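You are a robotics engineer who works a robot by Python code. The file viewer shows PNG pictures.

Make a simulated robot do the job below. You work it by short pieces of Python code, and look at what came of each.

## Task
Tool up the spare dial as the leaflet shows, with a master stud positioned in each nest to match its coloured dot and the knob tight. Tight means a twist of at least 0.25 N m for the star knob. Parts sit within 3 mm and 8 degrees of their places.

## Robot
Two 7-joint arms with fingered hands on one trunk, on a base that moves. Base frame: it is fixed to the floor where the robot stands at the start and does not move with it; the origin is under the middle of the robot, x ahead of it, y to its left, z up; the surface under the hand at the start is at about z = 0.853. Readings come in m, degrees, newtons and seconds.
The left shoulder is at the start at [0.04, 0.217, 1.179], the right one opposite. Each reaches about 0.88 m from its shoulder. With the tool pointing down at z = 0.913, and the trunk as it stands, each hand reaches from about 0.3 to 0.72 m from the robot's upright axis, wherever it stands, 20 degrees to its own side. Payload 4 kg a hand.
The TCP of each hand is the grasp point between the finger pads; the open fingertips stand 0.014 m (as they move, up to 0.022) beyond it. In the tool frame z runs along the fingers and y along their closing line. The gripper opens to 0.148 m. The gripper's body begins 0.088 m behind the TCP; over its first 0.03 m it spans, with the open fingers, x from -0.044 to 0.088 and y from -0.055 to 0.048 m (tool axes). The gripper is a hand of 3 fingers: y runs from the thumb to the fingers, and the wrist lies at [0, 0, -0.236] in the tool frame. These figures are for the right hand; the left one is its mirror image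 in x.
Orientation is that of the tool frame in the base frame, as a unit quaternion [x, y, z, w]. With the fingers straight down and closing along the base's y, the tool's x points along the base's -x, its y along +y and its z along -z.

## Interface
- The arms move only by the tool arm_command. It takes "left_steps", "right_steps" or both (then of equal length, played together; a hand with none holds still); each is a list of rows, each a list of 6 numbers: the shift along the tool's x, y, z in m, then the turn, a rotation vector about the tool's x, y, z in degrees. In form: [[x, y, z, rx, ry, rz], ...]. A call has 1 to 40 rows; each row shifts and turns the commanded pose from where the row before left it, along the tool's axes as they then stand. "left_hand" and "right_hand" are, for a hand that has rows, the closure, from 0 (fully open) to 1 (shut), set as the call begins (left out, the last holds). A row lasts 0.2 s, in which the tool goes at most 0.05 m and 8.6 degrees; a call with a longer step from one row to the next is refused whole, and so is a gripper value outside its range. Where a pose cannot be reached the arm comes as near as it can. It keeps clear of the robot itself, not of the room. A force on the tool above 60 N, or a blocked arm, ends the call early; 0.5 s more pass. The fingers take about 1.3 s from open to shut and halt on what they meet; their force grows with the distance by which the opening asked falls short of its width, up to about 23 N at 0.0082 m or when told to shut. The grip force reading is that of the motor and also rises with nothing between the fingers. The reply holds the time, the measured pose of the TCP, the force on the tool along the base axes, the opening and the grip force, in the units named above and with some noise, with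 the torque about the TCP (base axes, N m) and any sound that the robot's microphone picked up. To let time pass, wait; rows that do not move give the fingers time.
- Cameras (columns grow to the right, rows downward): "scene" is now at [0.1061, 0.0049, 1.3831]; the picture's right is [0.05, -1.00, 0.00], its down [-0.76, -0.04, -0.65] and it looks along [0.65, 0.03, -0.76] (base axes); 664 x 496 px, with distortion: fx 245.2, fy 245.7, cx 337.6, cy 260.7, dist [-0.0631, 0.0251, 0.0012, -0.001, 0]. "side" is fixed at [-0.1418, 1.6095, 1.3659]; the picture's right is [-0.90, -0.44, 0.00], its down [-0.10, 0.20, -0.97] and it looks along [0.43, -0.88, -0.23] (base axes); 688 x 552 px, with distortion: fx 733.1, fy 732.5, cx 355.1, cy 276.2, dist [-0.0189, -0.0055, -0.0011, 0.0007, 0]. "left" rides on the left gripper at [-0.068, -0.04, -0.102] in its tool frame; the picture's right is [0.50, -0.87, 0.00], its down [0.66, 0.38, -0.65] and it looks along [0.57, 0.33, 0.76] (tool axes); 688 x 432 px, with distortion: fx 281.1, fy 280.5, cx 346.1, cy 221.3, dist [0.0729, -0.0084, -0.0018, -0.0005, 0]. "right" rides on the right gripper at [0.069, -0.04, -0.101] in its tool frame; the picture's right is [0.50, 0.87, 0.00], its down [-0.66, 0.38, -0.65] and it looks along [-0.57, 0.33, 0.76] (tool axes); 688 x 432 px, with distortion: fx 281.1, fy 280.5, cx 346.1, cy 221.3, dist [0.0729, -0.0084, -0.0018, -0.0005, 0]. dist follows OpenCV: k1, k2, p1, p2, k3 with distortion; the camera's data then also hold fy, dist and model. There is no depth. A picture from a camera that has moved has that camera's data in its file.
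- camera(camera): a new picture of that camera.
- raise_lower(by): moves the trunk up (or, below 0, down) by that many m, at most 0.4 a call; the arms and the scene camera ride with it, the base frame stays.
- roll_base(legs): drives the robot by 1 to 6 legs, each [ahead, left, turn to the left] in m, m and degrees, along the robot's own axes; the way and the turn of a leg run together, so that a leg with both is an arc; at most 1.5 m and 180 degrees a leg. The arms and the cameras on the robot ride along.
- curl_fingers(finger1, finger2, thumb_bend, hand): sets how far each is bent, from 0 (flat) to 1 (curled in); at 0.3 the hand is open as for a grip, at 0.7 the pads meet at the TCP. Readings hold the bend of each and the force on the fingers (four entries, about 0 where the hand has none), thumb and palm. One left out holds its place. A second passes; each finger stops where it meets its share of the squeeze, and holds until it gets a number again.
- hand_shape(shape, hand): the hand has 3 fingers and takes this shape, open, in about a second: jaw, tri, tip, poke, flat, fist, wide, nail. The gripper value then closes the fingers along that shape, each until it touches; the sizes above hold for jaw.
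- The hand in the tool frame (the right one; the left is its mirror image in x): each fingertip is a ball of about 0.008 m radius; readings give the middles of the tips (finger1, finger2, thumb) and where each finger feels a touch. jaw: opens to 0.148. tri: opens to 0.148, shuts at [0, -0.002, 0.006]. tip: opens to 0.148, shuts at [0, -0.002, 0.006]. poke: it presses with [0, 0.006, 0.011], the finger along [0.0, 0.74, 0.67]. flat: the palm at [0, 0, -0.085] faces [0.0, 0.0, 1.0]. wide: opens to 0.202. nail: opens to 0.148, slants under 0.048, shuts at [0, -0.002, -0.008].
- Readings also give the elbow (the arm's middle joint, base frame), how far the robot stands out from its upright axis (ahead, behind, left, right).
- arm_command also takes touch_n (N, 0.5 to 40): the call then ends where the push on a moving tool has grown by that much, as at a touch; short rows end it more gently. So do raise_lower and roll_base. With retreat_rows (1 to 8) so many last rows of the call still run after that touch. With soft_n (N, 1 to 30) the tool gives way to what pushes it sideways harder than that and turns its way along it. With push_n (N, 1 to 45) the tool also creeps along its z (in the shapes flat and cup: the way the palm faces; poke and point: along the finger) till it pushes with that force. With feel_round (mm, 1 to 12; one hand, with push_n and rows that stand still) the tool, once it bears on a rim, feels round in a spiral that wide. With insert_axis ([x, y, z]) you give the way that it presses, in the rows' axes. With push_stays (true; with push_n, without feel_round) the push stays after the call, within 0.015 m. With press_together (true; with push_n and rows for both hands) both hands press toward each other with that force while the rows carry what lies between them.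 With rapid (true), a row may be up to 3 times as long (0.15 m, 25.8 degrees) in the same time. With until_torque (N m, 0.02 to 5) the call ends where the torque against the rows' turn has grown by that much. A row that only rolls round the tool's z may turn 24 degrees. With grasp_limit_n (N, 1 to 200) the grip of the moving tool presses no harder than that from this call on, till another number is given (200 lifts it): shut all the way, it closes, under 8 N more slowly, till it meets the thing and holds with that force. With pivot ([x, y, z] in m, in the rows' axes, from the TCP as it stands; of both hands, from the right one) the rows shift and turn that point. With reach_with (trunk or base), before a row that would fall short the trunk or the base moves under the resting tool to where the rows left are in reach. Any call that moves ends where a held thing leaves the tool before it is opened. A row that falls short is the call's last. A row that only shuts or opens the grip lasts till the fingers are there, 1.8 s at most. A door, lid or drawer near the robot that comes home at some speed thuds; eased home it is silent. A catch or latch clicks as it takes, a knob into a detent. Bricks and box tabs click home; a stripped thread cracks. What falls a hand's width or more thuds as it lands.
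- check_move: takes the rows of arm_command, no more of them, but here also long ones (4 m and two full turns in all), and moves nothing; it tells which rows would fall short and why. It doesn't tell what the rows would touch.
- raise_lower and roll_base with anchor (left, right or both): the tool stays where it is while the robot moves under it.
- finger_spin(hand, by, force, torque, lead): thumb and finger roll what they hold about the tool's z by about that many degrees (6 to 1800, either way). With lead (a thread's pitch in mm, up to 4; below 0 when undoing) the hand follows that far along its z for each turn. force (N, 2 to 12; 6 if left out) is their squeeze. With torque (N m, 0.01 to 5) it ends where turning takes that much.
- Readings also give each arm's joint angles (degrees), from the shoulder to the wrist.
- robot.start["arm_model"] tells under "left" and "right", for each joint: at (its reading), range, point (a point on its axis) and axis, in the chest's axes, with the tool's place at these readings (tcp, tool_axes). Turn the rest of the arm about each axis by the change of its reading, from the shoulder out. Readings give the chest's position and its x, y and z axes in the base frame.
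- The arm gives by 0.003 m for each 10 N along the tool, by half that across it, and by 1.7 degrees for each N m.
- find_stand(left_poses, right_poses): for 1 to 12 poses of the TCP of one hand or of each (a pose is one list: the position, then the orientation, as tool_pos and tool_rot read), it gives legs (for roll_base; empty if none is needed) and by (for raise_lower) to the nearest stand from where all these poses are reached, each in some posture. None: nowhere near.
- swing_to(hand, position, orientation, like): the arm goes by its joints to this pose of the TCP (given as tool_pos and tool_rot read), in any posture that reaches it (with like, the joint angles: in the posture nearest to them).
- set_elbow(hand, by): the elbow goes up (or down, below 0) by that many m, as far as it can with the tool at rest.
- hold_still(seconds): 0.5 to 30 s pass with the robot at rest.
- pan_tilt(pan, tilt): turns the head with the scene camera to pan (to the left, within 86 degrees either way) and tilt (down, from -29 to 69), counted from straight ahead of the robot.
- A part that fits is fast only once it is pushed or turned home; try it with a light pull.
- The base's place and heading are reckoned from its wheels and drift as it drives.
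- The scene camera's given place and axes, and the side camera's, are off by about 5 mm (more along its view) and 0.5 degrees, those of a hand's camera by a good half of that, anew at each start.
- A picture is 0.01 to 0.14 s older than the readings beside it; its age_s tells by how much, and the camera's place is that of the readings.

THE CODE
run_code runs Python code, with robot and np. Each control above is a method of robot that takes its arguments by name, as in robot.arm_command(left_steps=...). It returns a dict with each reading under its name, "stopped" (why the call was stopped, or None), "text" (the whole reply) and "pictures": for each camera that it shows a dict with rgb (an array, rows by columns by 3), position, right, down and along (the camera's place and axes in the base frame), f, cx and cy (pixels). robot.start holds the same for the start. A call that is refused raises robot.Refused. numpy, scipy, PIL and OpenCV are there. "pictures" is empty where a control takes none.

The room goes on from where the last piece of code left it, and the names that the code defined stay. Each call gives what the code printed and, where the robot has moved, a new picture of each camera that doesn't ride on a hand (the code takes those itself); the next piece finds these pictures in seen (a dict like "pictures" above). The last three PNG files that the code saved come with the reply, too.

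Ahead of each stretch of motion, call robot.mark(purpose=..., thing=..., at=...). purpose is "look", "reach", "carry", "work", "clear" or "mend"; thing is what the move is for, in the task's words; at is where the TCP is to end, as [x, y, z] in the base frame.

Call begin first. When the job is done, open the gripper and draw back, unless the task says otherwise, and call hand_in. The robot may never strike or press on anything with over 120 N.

Request:
begin()

```text
The code runs in /workdir/runs/start0.
t: 0.0
left_tool_pos: [0.5113, 0.2917, 1.1521]
left_tool_rot: [-0.001, 1.0, 0.0, -0.001]
left_force: [0.2, 1.0, -0.2]
left_moment: [0.01, 0.0, 0.02]
left_finger_gap: 0.1478
left_gripper_force: 0.2
left_shape: jaw
left_bend: [0.3, 0.3, 0.3]
left_finger forces: [0.0, 0.0, 0.0, 0.0, 0.0, 0.0]
left_fingertips: [[-0.0713, 0.0413, 0.006], [0.0719, 0.041, 0.0062], [-0.0003, -0.0817, 0.0063]]
left_joint angles: [124.7, 43.4, -107.2, 85.6, -108.8, 123.1, -92.3]
left_elbow: [0.2841, 0.4489, 1.3331]
right_tool_pos: [0.4424, -0.0976, 1.1522]
right_tool_rot: [0.001, 1.0, 0.0, -0.001]
right_force: [0.3, -0.4, 0.4]
right_moment: [-0.01, -0.02, 0.0]
right_finger_gap: 0.1479
right_gripper_force: 0.1
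right_shape: jaw
right_bend: [0.3, 0.3, 0.3]
right_finger forces: [0.0, 0.0, 0.0, 0.0, 0.1, 0.1]
right_fingertips: [[0.0711, 0.0411, 0.0065], [-0.0707, 0.0408, 0.0065], [-0.0002, -0.0824, 0.006]]
right_joint angles: [114.8, 26.8, -85.1, 99.9, -109.9, 126.6, 121.9]
right_elbow: [0.347, -0.3566, 1.3239]
trunk travel left (down, up): [-0.35, 0.156]
robot x, y, heading: [-0.0006, 0.001, -0.1]
stands out: [0.605, 0.276, 0.523, 0.417]
chest position: [0.0059, 0.0008, 1.179]
chest axes: [[1.0, 0.0, -0.0046], [0.0, 1.0, -0.0007], [0.0046, 0.0007, 1.0]]
head pan, tilt: [2.8, 49.4]
at 0 s; pictures: scene, side
```

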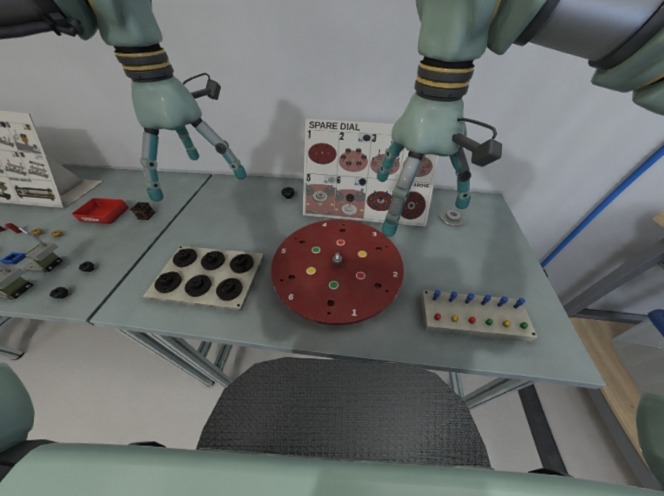

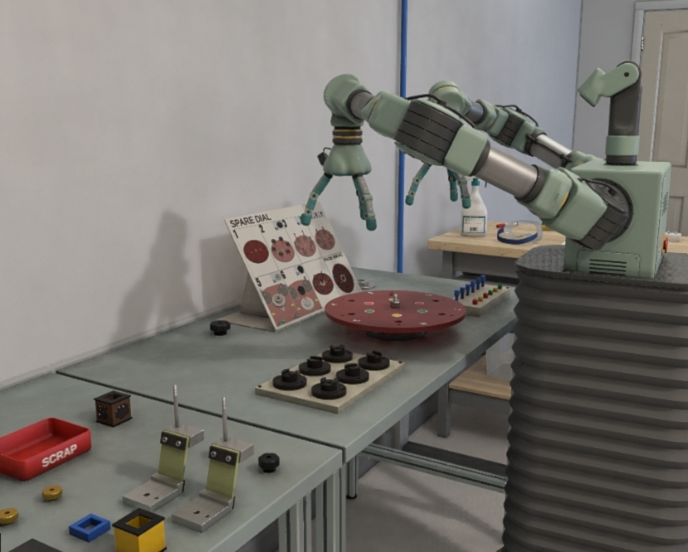

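```python
from PIL import Image
import cv2
def save(p,name,scale=1,box=None):
    im=Image.fromarray(p['rgb'] if isinstance(p,dict) else p)
    if box: im=im.crop(box)
    if scale!=1: im=im.resize((int(im.width*scale),int(im.height*scale)),Image.LANCZOS)
    im.save(name)
print(robot.start.keys())
print(robot.start['arm_model'])
r=robot.camera(camera='right'); l=robot.camera(camera='left')
print(r['text'])
pr=r['pictures']['right']; pl=l['pictures']['left']
print({k:v for k,v in pr.items() if k!='rgb'})
save(pr,'r.png',2); save(pl,'l.png',2)
s=robot.camera(camera='scene')['pictures']['scene']
save(s,'s.png',4,(240,100,560,350))
```

```text
dict_keys(['stopped', 'text', 't', 'left_tool_pos', 'left_tool_rot', 'left_force', 'left_moment', 'left_finger_gap', 'left_gripper_force', 'left_shape', 'left_bend', 'left_finger forces', 'left_fingertips', 'left_joint angles', 'left_elbow', 'right_tool_pos', 'right_tool_rot', 'right_force', 'right_moment', 'right_finger_gap', 'right_gripper_force', 'right_shape', 'right_bend', 'right_finger forces', 'right_fingertips', 'right_joint angles', 'right_elbow', 'trunk travel left (down, up)', 'robot x, y, heading', 'stands out', 'chest position', 'chest axes', 'head pan, tilt', 'pictures', 'arm_model'])
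{'left': {'at': [124.67, 43.4, -107.16, 85.63, -108.8, 123.09, -92.3], 'range': [[-66.0, 170.0], [-23.0, 147.0], [-147.0, 147.0], [2.0, 144.0], [-164.0, 164.0], [-164.0, 164.0], [-172.0, 172.0]], 'point': [[0.0346, 0.1456, 0.0011], [0.0346, 0.2157, 0.0011], [0.0999, 0.291, 0.0468], [0.2734, 0.4457, 0.1573], [0.3564, 0.411, 0.1841], [0.4981, 0.2901, 0.2153], [0.4986, 0.2901, 0.1603]], 'axis': [[0.0, -1.0, -0.0007], [-0.5726, -0.0006, 0.8199], [-0.5957, -0.6868, -0.4165], [0.3809, 0.215, -0.8993], [-0.7504, 0.64, -0.1649], [-0.0389, 0.8648, 0.5006], [-0.0082, -0.0008, 1.0]], 'slides': [False, False, False, False, False, False, False], 'tcp': [0.5001, 0.2902, -0.0204], 'tool_axes': [[-1.0, 0.0, -0.0082], [-0.0001, 1.0, 0.0008], [0.0082, 0.0008, -1.0]]}, 'right': {'at': [114.83, 26.81, -85.08, 99.91, -109.91, 126.55, 121.86], 'range': [[-66.0, 170.0], [-23.0, 147.0], [-147.0, 147.0], [2.0, 144.0], [-164.0, 164.0], [-164.0, 164.0], [-172.0, 172.0]], 'point': [[0.0346, -0.1472, 0.0009], [0.0346, -0.2174, 0.0008], [0.1232, -0.2668, 0.0423], [0.341, -0.3555, 0.147], [0.3869, -0.2795, 0.1774], [0.4296, -0.0994, 0.2151], [0.43, -0.0993, 0.1601]], 'axis': [[0.0, -1.0, -0.0007], [0.4241, 0.0006, -0.9056], [0.8083, -0.4513, 0.3782], [-0.4576, -0.0772, 0.8858], [0.2259, 0.9534, 0.1998], [-0.4522, 0.737, -0.5023], [0.0075, 0.0018, -1.0]], 'slides': [False, False, False, False, False, False, False], 'tcp': [0.4313, -0.099, -0.0205], 'tool_axes': [[-1.0, 0.0015, -0.0075], [0.0014, 1.0, 0.0018], [0.0075, 0.0018, -1.0]]}}
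taken
{'position': array([ 0.3726, -0.137 ,  1.2538]), 'right': array([-0.4979,  0.8673,  0.0009]), 'down': array([0.6576, 0.3769, 0.6523]), 'along': array([ 0.5654,  0.3253, -0.758 ]), 'f': 281.1, 'cx': 346.1, 'cy': 221.3, 'fy': 280.5, 'dist': array([ 0.0729, -0.0084, -0.0018, -0.0005,  0.    ]), 'model': 'radial', 'age_s': 0.021}
at 0 s; pictures: r.png, l.png, s.png
```

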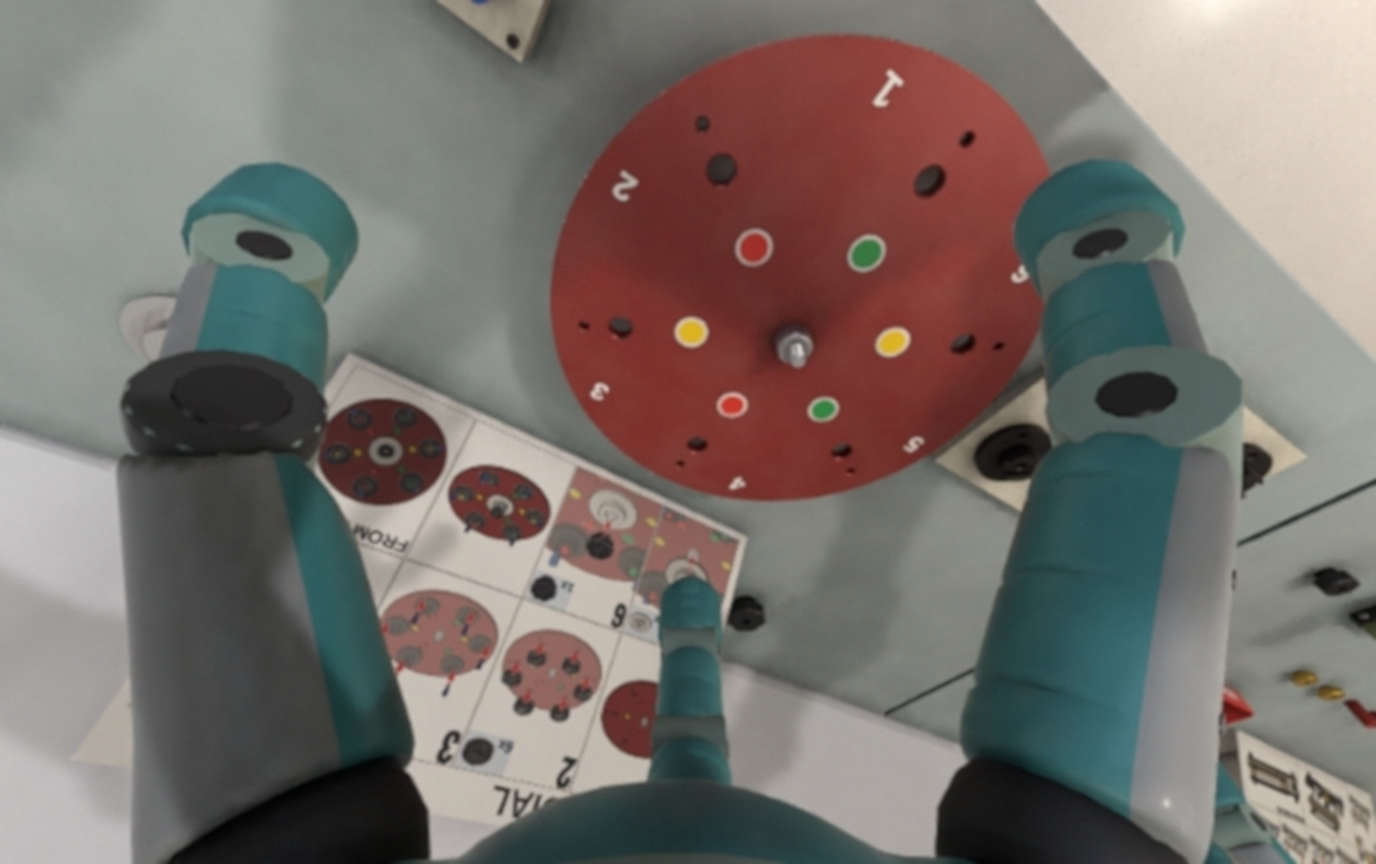

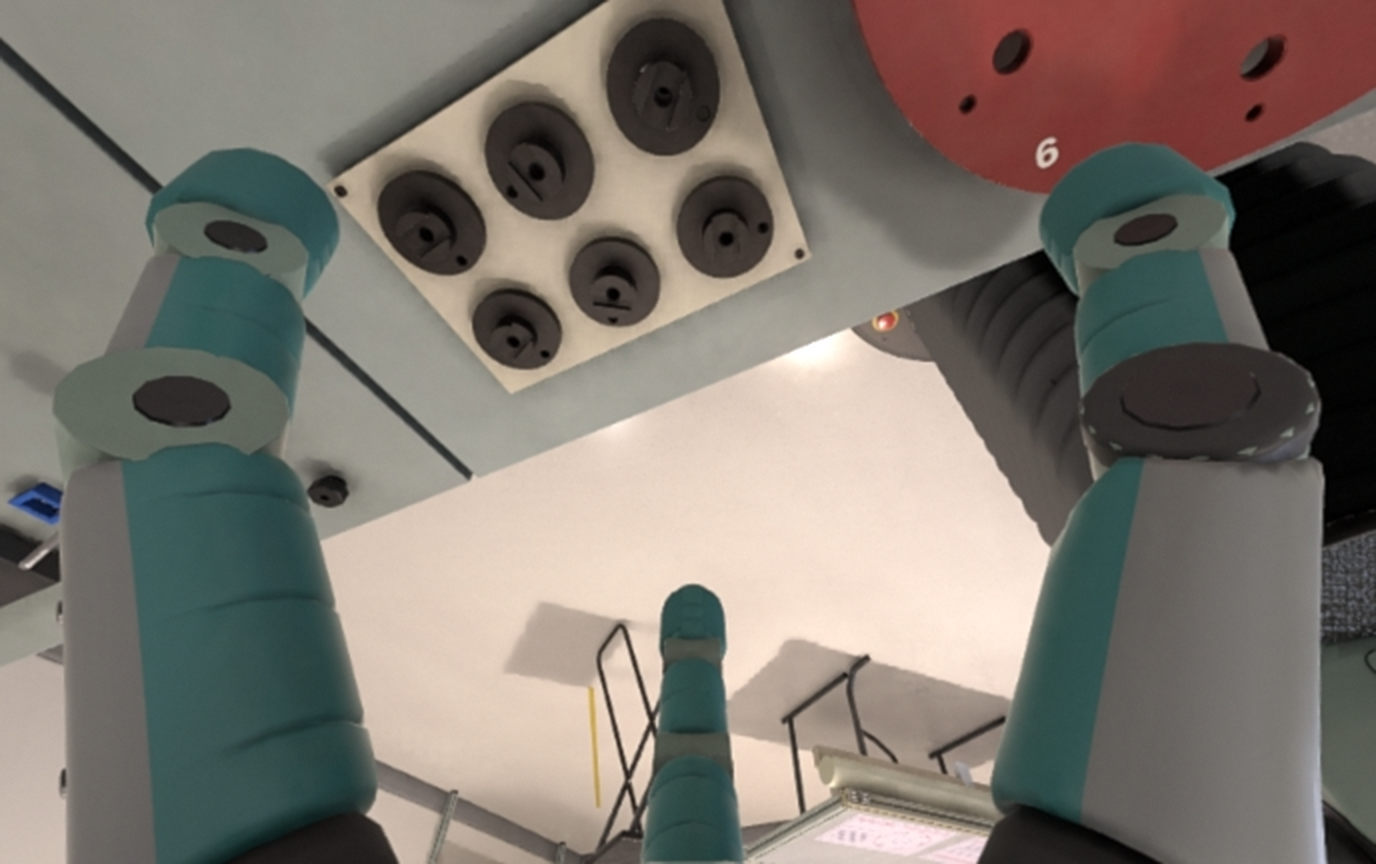

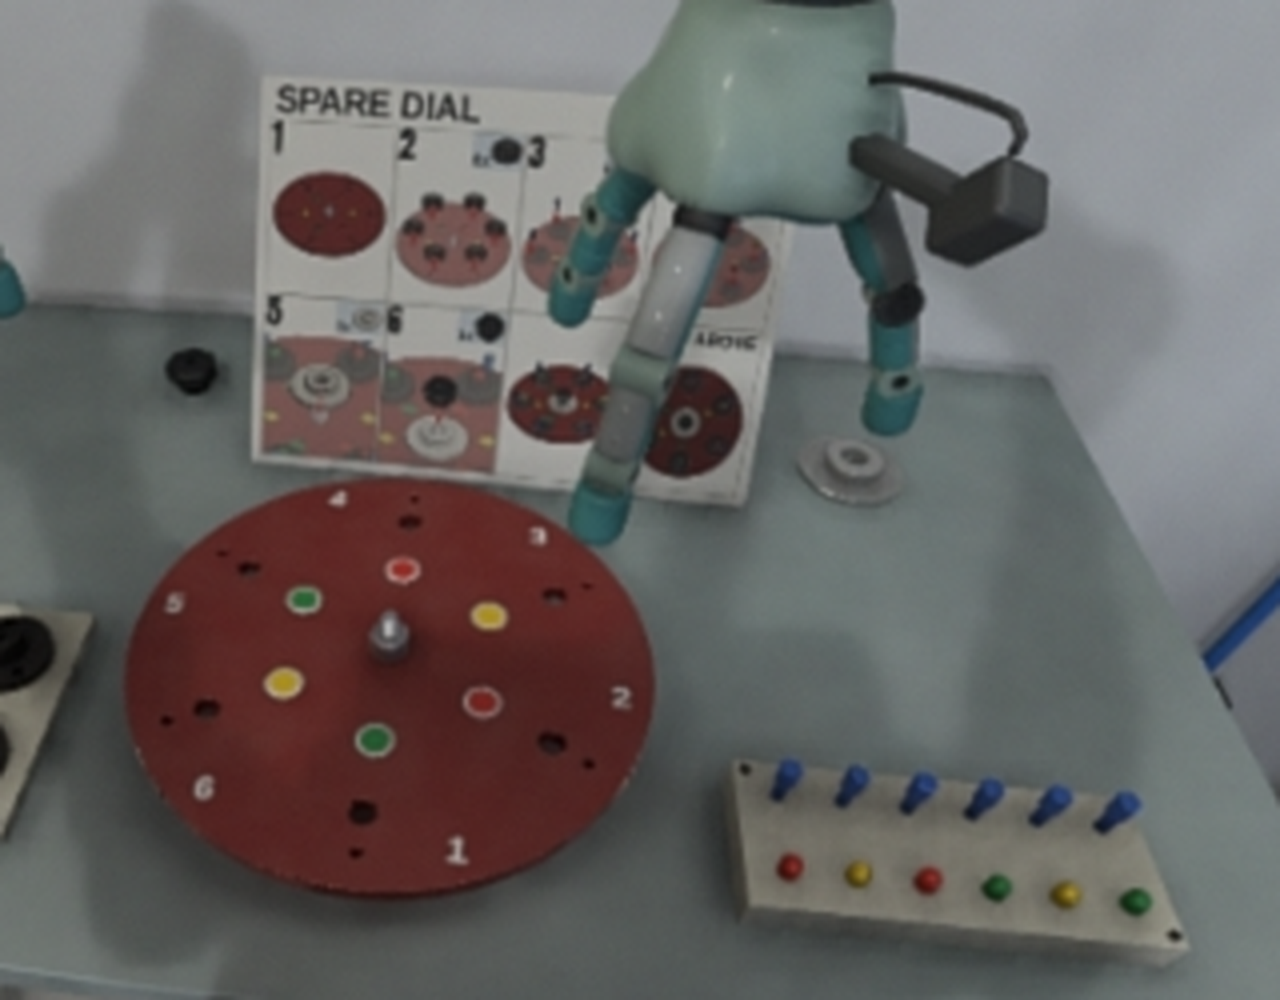

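```python
def grab(cam,n=6):
    ps=[robot.camera(camera=cam)['pictures'][cam] for i in range(n)]
    p=dict(ps[-1]); p['rgb']=np.clip(np.mean([q['rgb'].astype(float) for q in ps],0)+.5,0,255).astype(np.uint8)
    for k in ['position','right','down','along']: p[k]=np.mean([q[k] for q in ps],0)
    return p
S0=grab('scene',10); D0=grab('side',10); R0=grab('right',10); L0=grab('left',10)
save(D0,'d.png',8,(215,195,385,340))
im=Image.fromarray(R0['rgb']).crop((130,165,400,425)).rotate(180-20,Image.BICUBIC,expand=True)
im=im.resize((im.width*4,im.height*4),Image.LANCZOS); im.save('r.png')
save(D0,'d2.png',5,(245,265,525,420))
print(robot.camera(camera='scene')['text'])
```

```text
taken
at 0 s; pictures: d.png, r.png, d2.png
```

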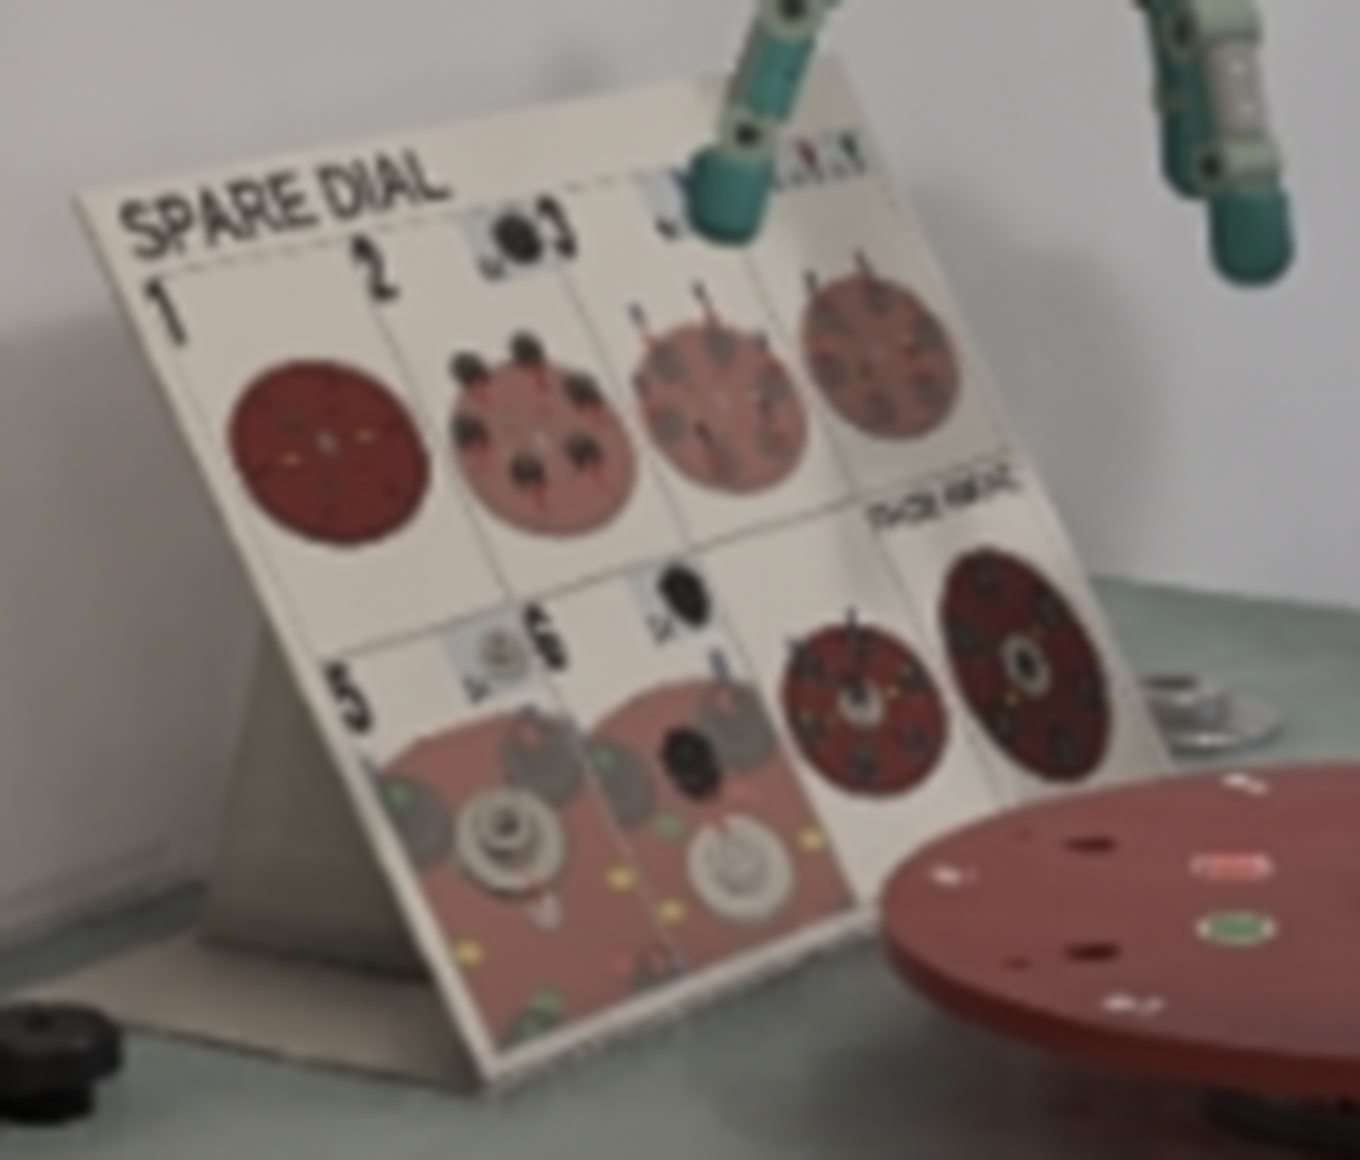

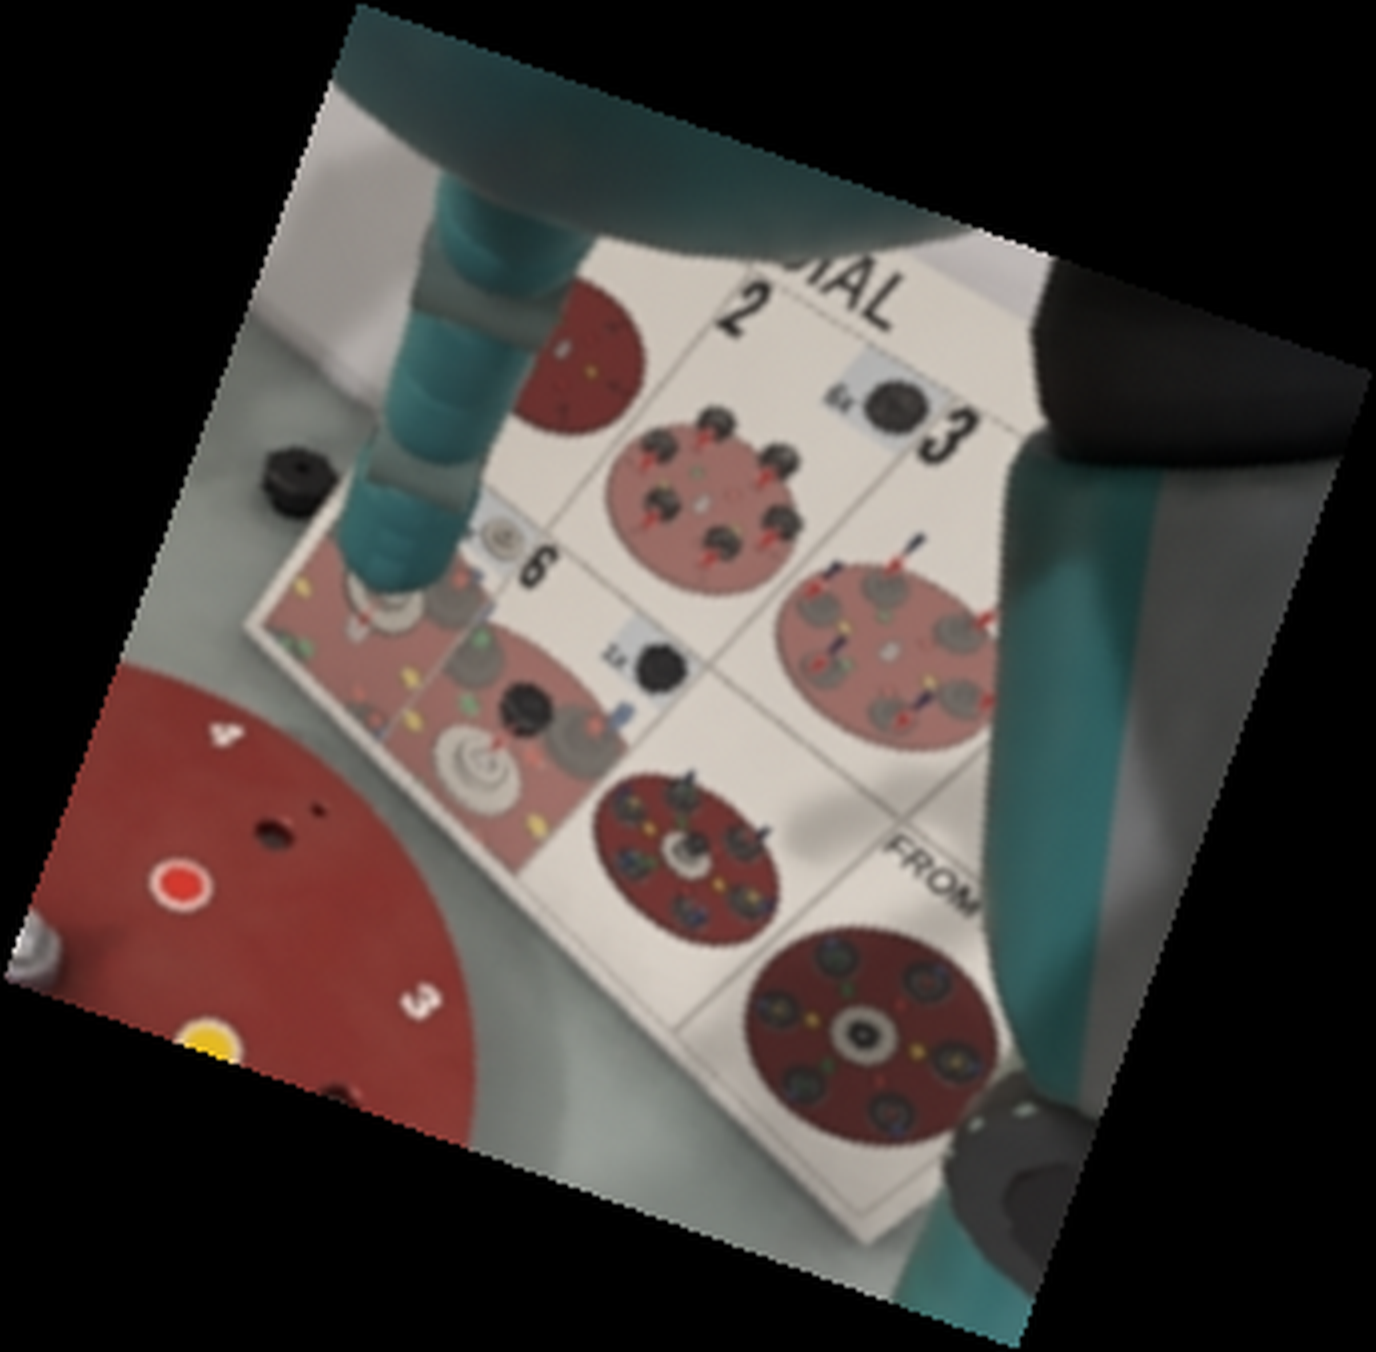

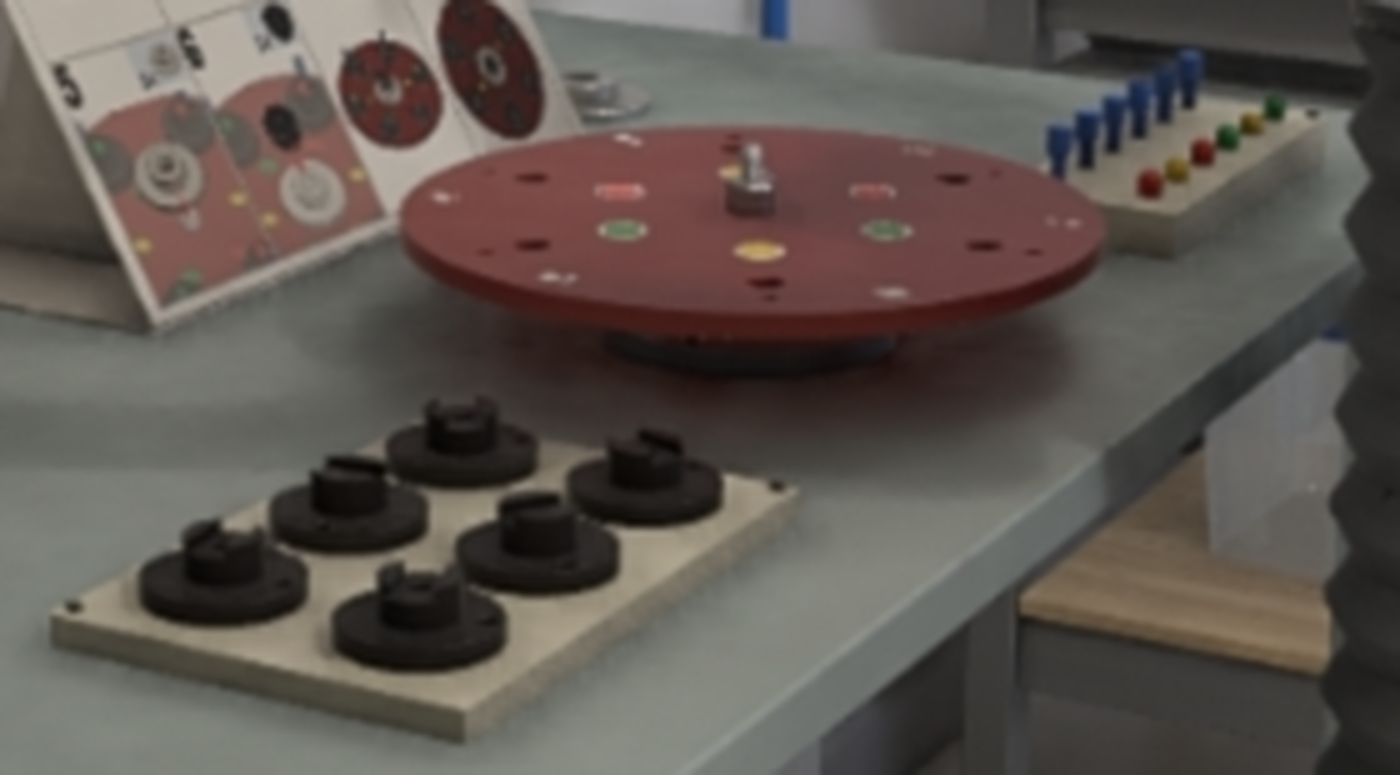

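```python
def gam(a,g=0.6): return (255*(a/255.)**g).astype(np.uint8)
def crop(p,box,sc,name,g=1.0,grid=None):
    a=p['rgb'] if isinstance(p,dict) else p
    im=Image.fromarray(gam(a,g)).crop(box); im=im.resize((im.width*sc,im.height*sc),Image.BICUBIC)
    if grid:
        from PIL import ImageDraw
        d=ImageDraw.Draw(im)
        for x in range((box[0]//grid+1)*grid,box[2],grid):
            X=(x-box[0]+.5)*sc; d.line([X,0,X,8],fill=(255,255,0)); d.text((X+2,8),str(x),fill=(255,255,0))
        for y in range((box[1]//grid+1)*grid,box[3],grid):
            Y=(y-box[1]+.5)*sc; d.line([0,Y,8,Y],fill=(255,255,0)); d.text((10,Y-4),str(y),fill=(255,255,0))
    if name: im.save(name)
    return im
crop(L0,(160,0,410,205),6,'a.png',0.55,10)
crop(D0,(250,335,410,420),9,'b.png',0.55,10)
crop(S0,(415,280,545,345),11,'c.png',0.8,10)
for p in (S0,D0,L0,R0): print({k:v for k,v in p.items() if k!='rgb'})
```

```text
{'position': array([0.1061, 0.0049, 1.3831]), 'right': array([ 4.970e-02, -9.988e-01,  5.000e-04]), 'down': array([-0.7607, -0.0381, -0.6479]), 'along': array([ 0.6471,  0.0318, -0.7617]), 'f': 245.2, 'cx': 337.6, 'cy': 260.7, 'fy': 245.7, 'dist': array([-0.0631,  0.0251,  0.0012, -0.001 ,  0.    ]), 'model': 'radial', 'age_s': 0.04}
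{'position': array([-0.1418,  1.6095,  1.3659]), 'right': array([-0.8992, -0.4376,  0.    ]), 'down': array([-0.0993,  0.204 , -0.9739]), 'along': array([ 0.4262, -0.8757, -0.2268]), 'f': 733.1, 'cx': 355.1, 'cy': 276.2, 'fy': 732.5, 'dist': array([-0.0189, -0.0055, -0.0011,  0.0007,  0.    ]), 'model': 'radial', 'age_s': 0.044}
{'position': array([0.5798, 0.2515, 1.254 ]), 'right': array([-4.996e-01, -8.664e-01,  7.000e-04]), 'down': array([-0.6538,  0.3775,  0.6558]), 'along': array([-0.5683,  0.3271, -0.7549]), 'f': 281.1, 'cx': 346.1, 'cy': 221.3, 'fy': 280.5, 'dist': array([ 0.0729, -0.0084, -0.0018, -0.0005,  0.    ]), 'model': 'radial', 'age_s': 0.027}
{'position': array([ 0.3726, -0.137 ,  1.2538]), 'right': array([-0.4979,  0.8673,  0.0009]), 'down': array([0.6576, 0.3769, 0.6523]), 'along': array([ 0.5654,  0.3253, -0.758 ]), 'f': 281.1, 'cx': 346.1, 'cy': 221.3, 'fy': 280.5, 'dist': array([ 0.0729, -0.0084, -0.0018, -0.0005,  0.    ]), 'model': 'radial', 'age_s': 0.021}
at 0 s; pictures: a.png, b.png, c.png
```

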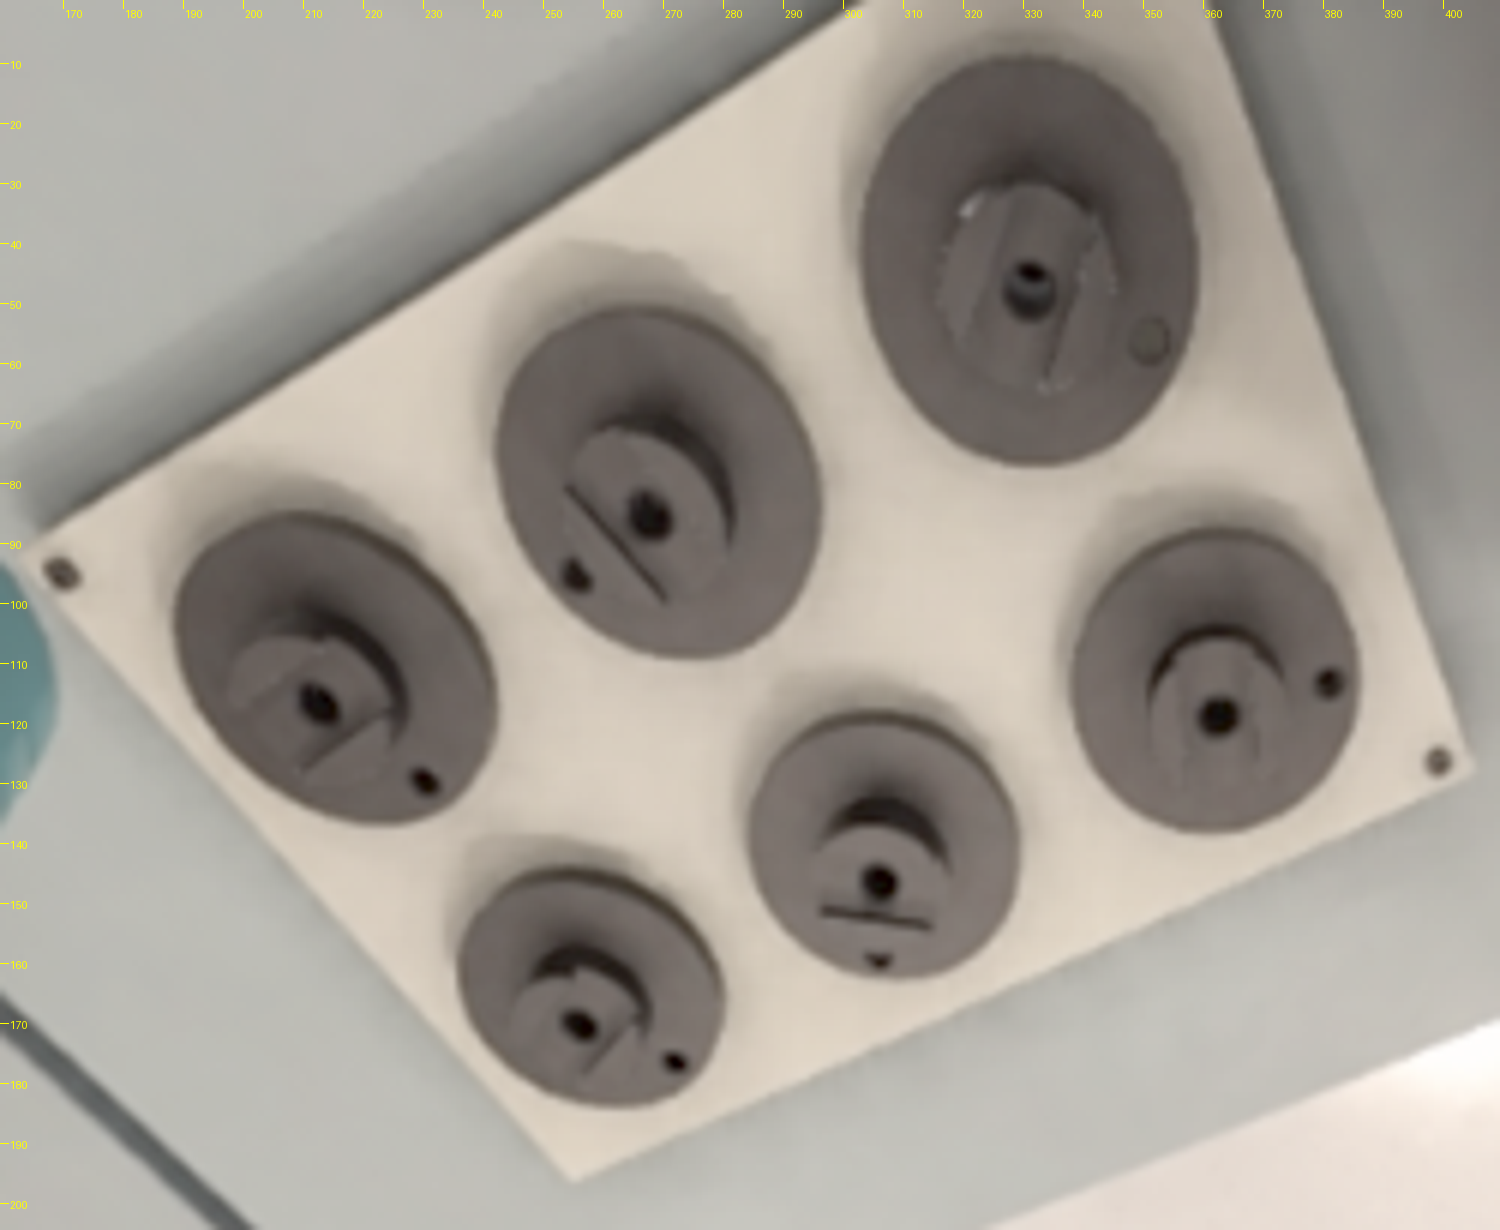

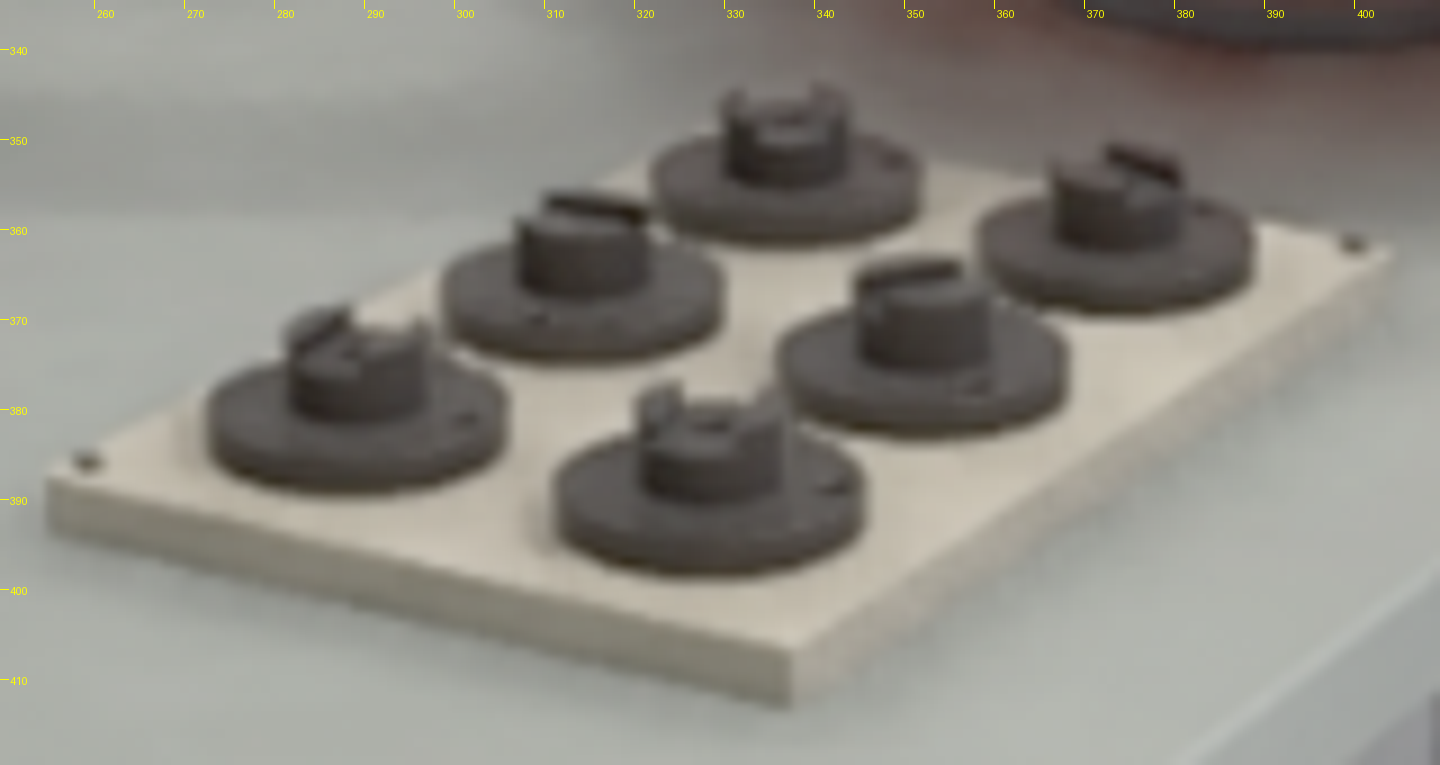

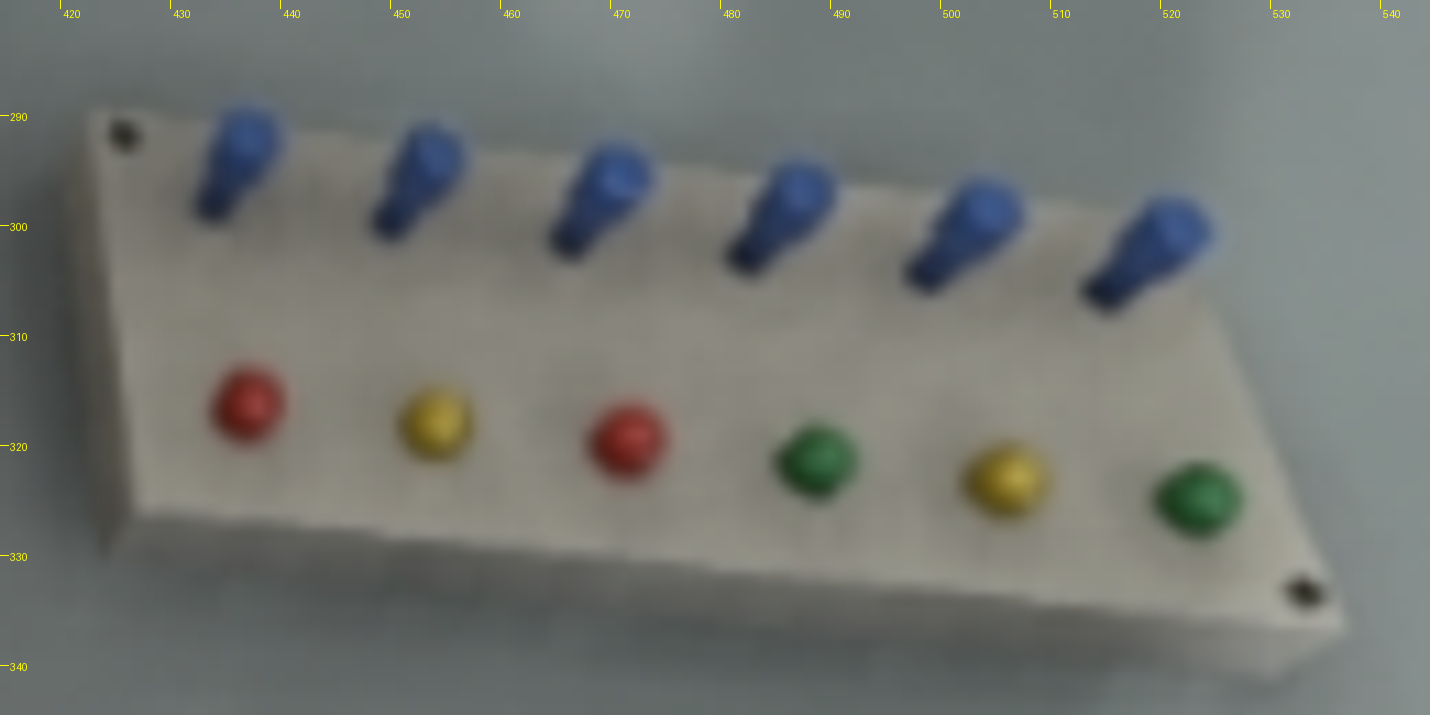

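```python
from scipy.spatial.transform import Rotation as Rot
from scipy.optimize import least_squares
np.set_printoptions(precision=4,suppress=True,linewidth=160)
def camR(p):
    M=np.array([p['right'],p['down'],p['along']]).T
    u,s,vt=np.linalg.svd(M); return u@vt
def proj(p,X):
    X=np.atleast_2d(np.array(X,float)); c=(X-p['position'])@camR(p)
    x=c[:,0]/c[:,2]; y=c[:,1]/c[:,2]; k1,k2,p1,p2,k3=p['dist']; r2=x*x+y*y
    f=1+k1*r2+k2*r2**2+k3*r2**3
    xd=x*f+2*p1*x*y+p2*(r2+2*x*x); yd=y*f+p1*(r2+2*y*y)+2*p2*x*y
    return np.stack([p['f']*xd+p['cx'],p['fy']*yd+p['cy']],1)
def ray(p,uv):
    uv=np.atleast_2d(np.array(uv,float)); K=np.array([[p['f'],0,p['cx']],[0,p['fy'],p['cy']],[0,0,1]])
    n=cv2.undistortPointsIter(uv.reshape(-1,1,2),K,np.array(p['dist'],float),None,None,(3,50,1e-10)).reshape(-1,2)
    d=np.c_[n,np.ones(len(n))]@camR(p).T
    return d/np.linalg.norm(d,axis=1,keepdims=True)
def onz(p,uv,z):
    d=ray(p,uv); t=(z-p['position'][2])/d[:,2]; return p['position']+d*t[:,None]
def tri(obs):
    A=np.zeros((3,3)); b=np.zeros(3)
    for p,uv in obs:
        d=ray(p,uv)[0]; M=np.eye(3)-np.outer(d,d); A+=M; b+=M@p['position']
    X=np.linalg.solve(A,b)
    return X,[ (proj(p,X)[0]-np.array(uv)).round(2) for p,uv in obs]
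crop(S0,(265,215,410,330),9,'a.png',0.7,10)
crop(D0,(318,283,472,345),9,'b.png',0.7,10)
crop(R0,(265,5,535,260),5,'c.png',0.7,10)
```

```text
at 0 s; pictures: a.png, b.png, c.png
```

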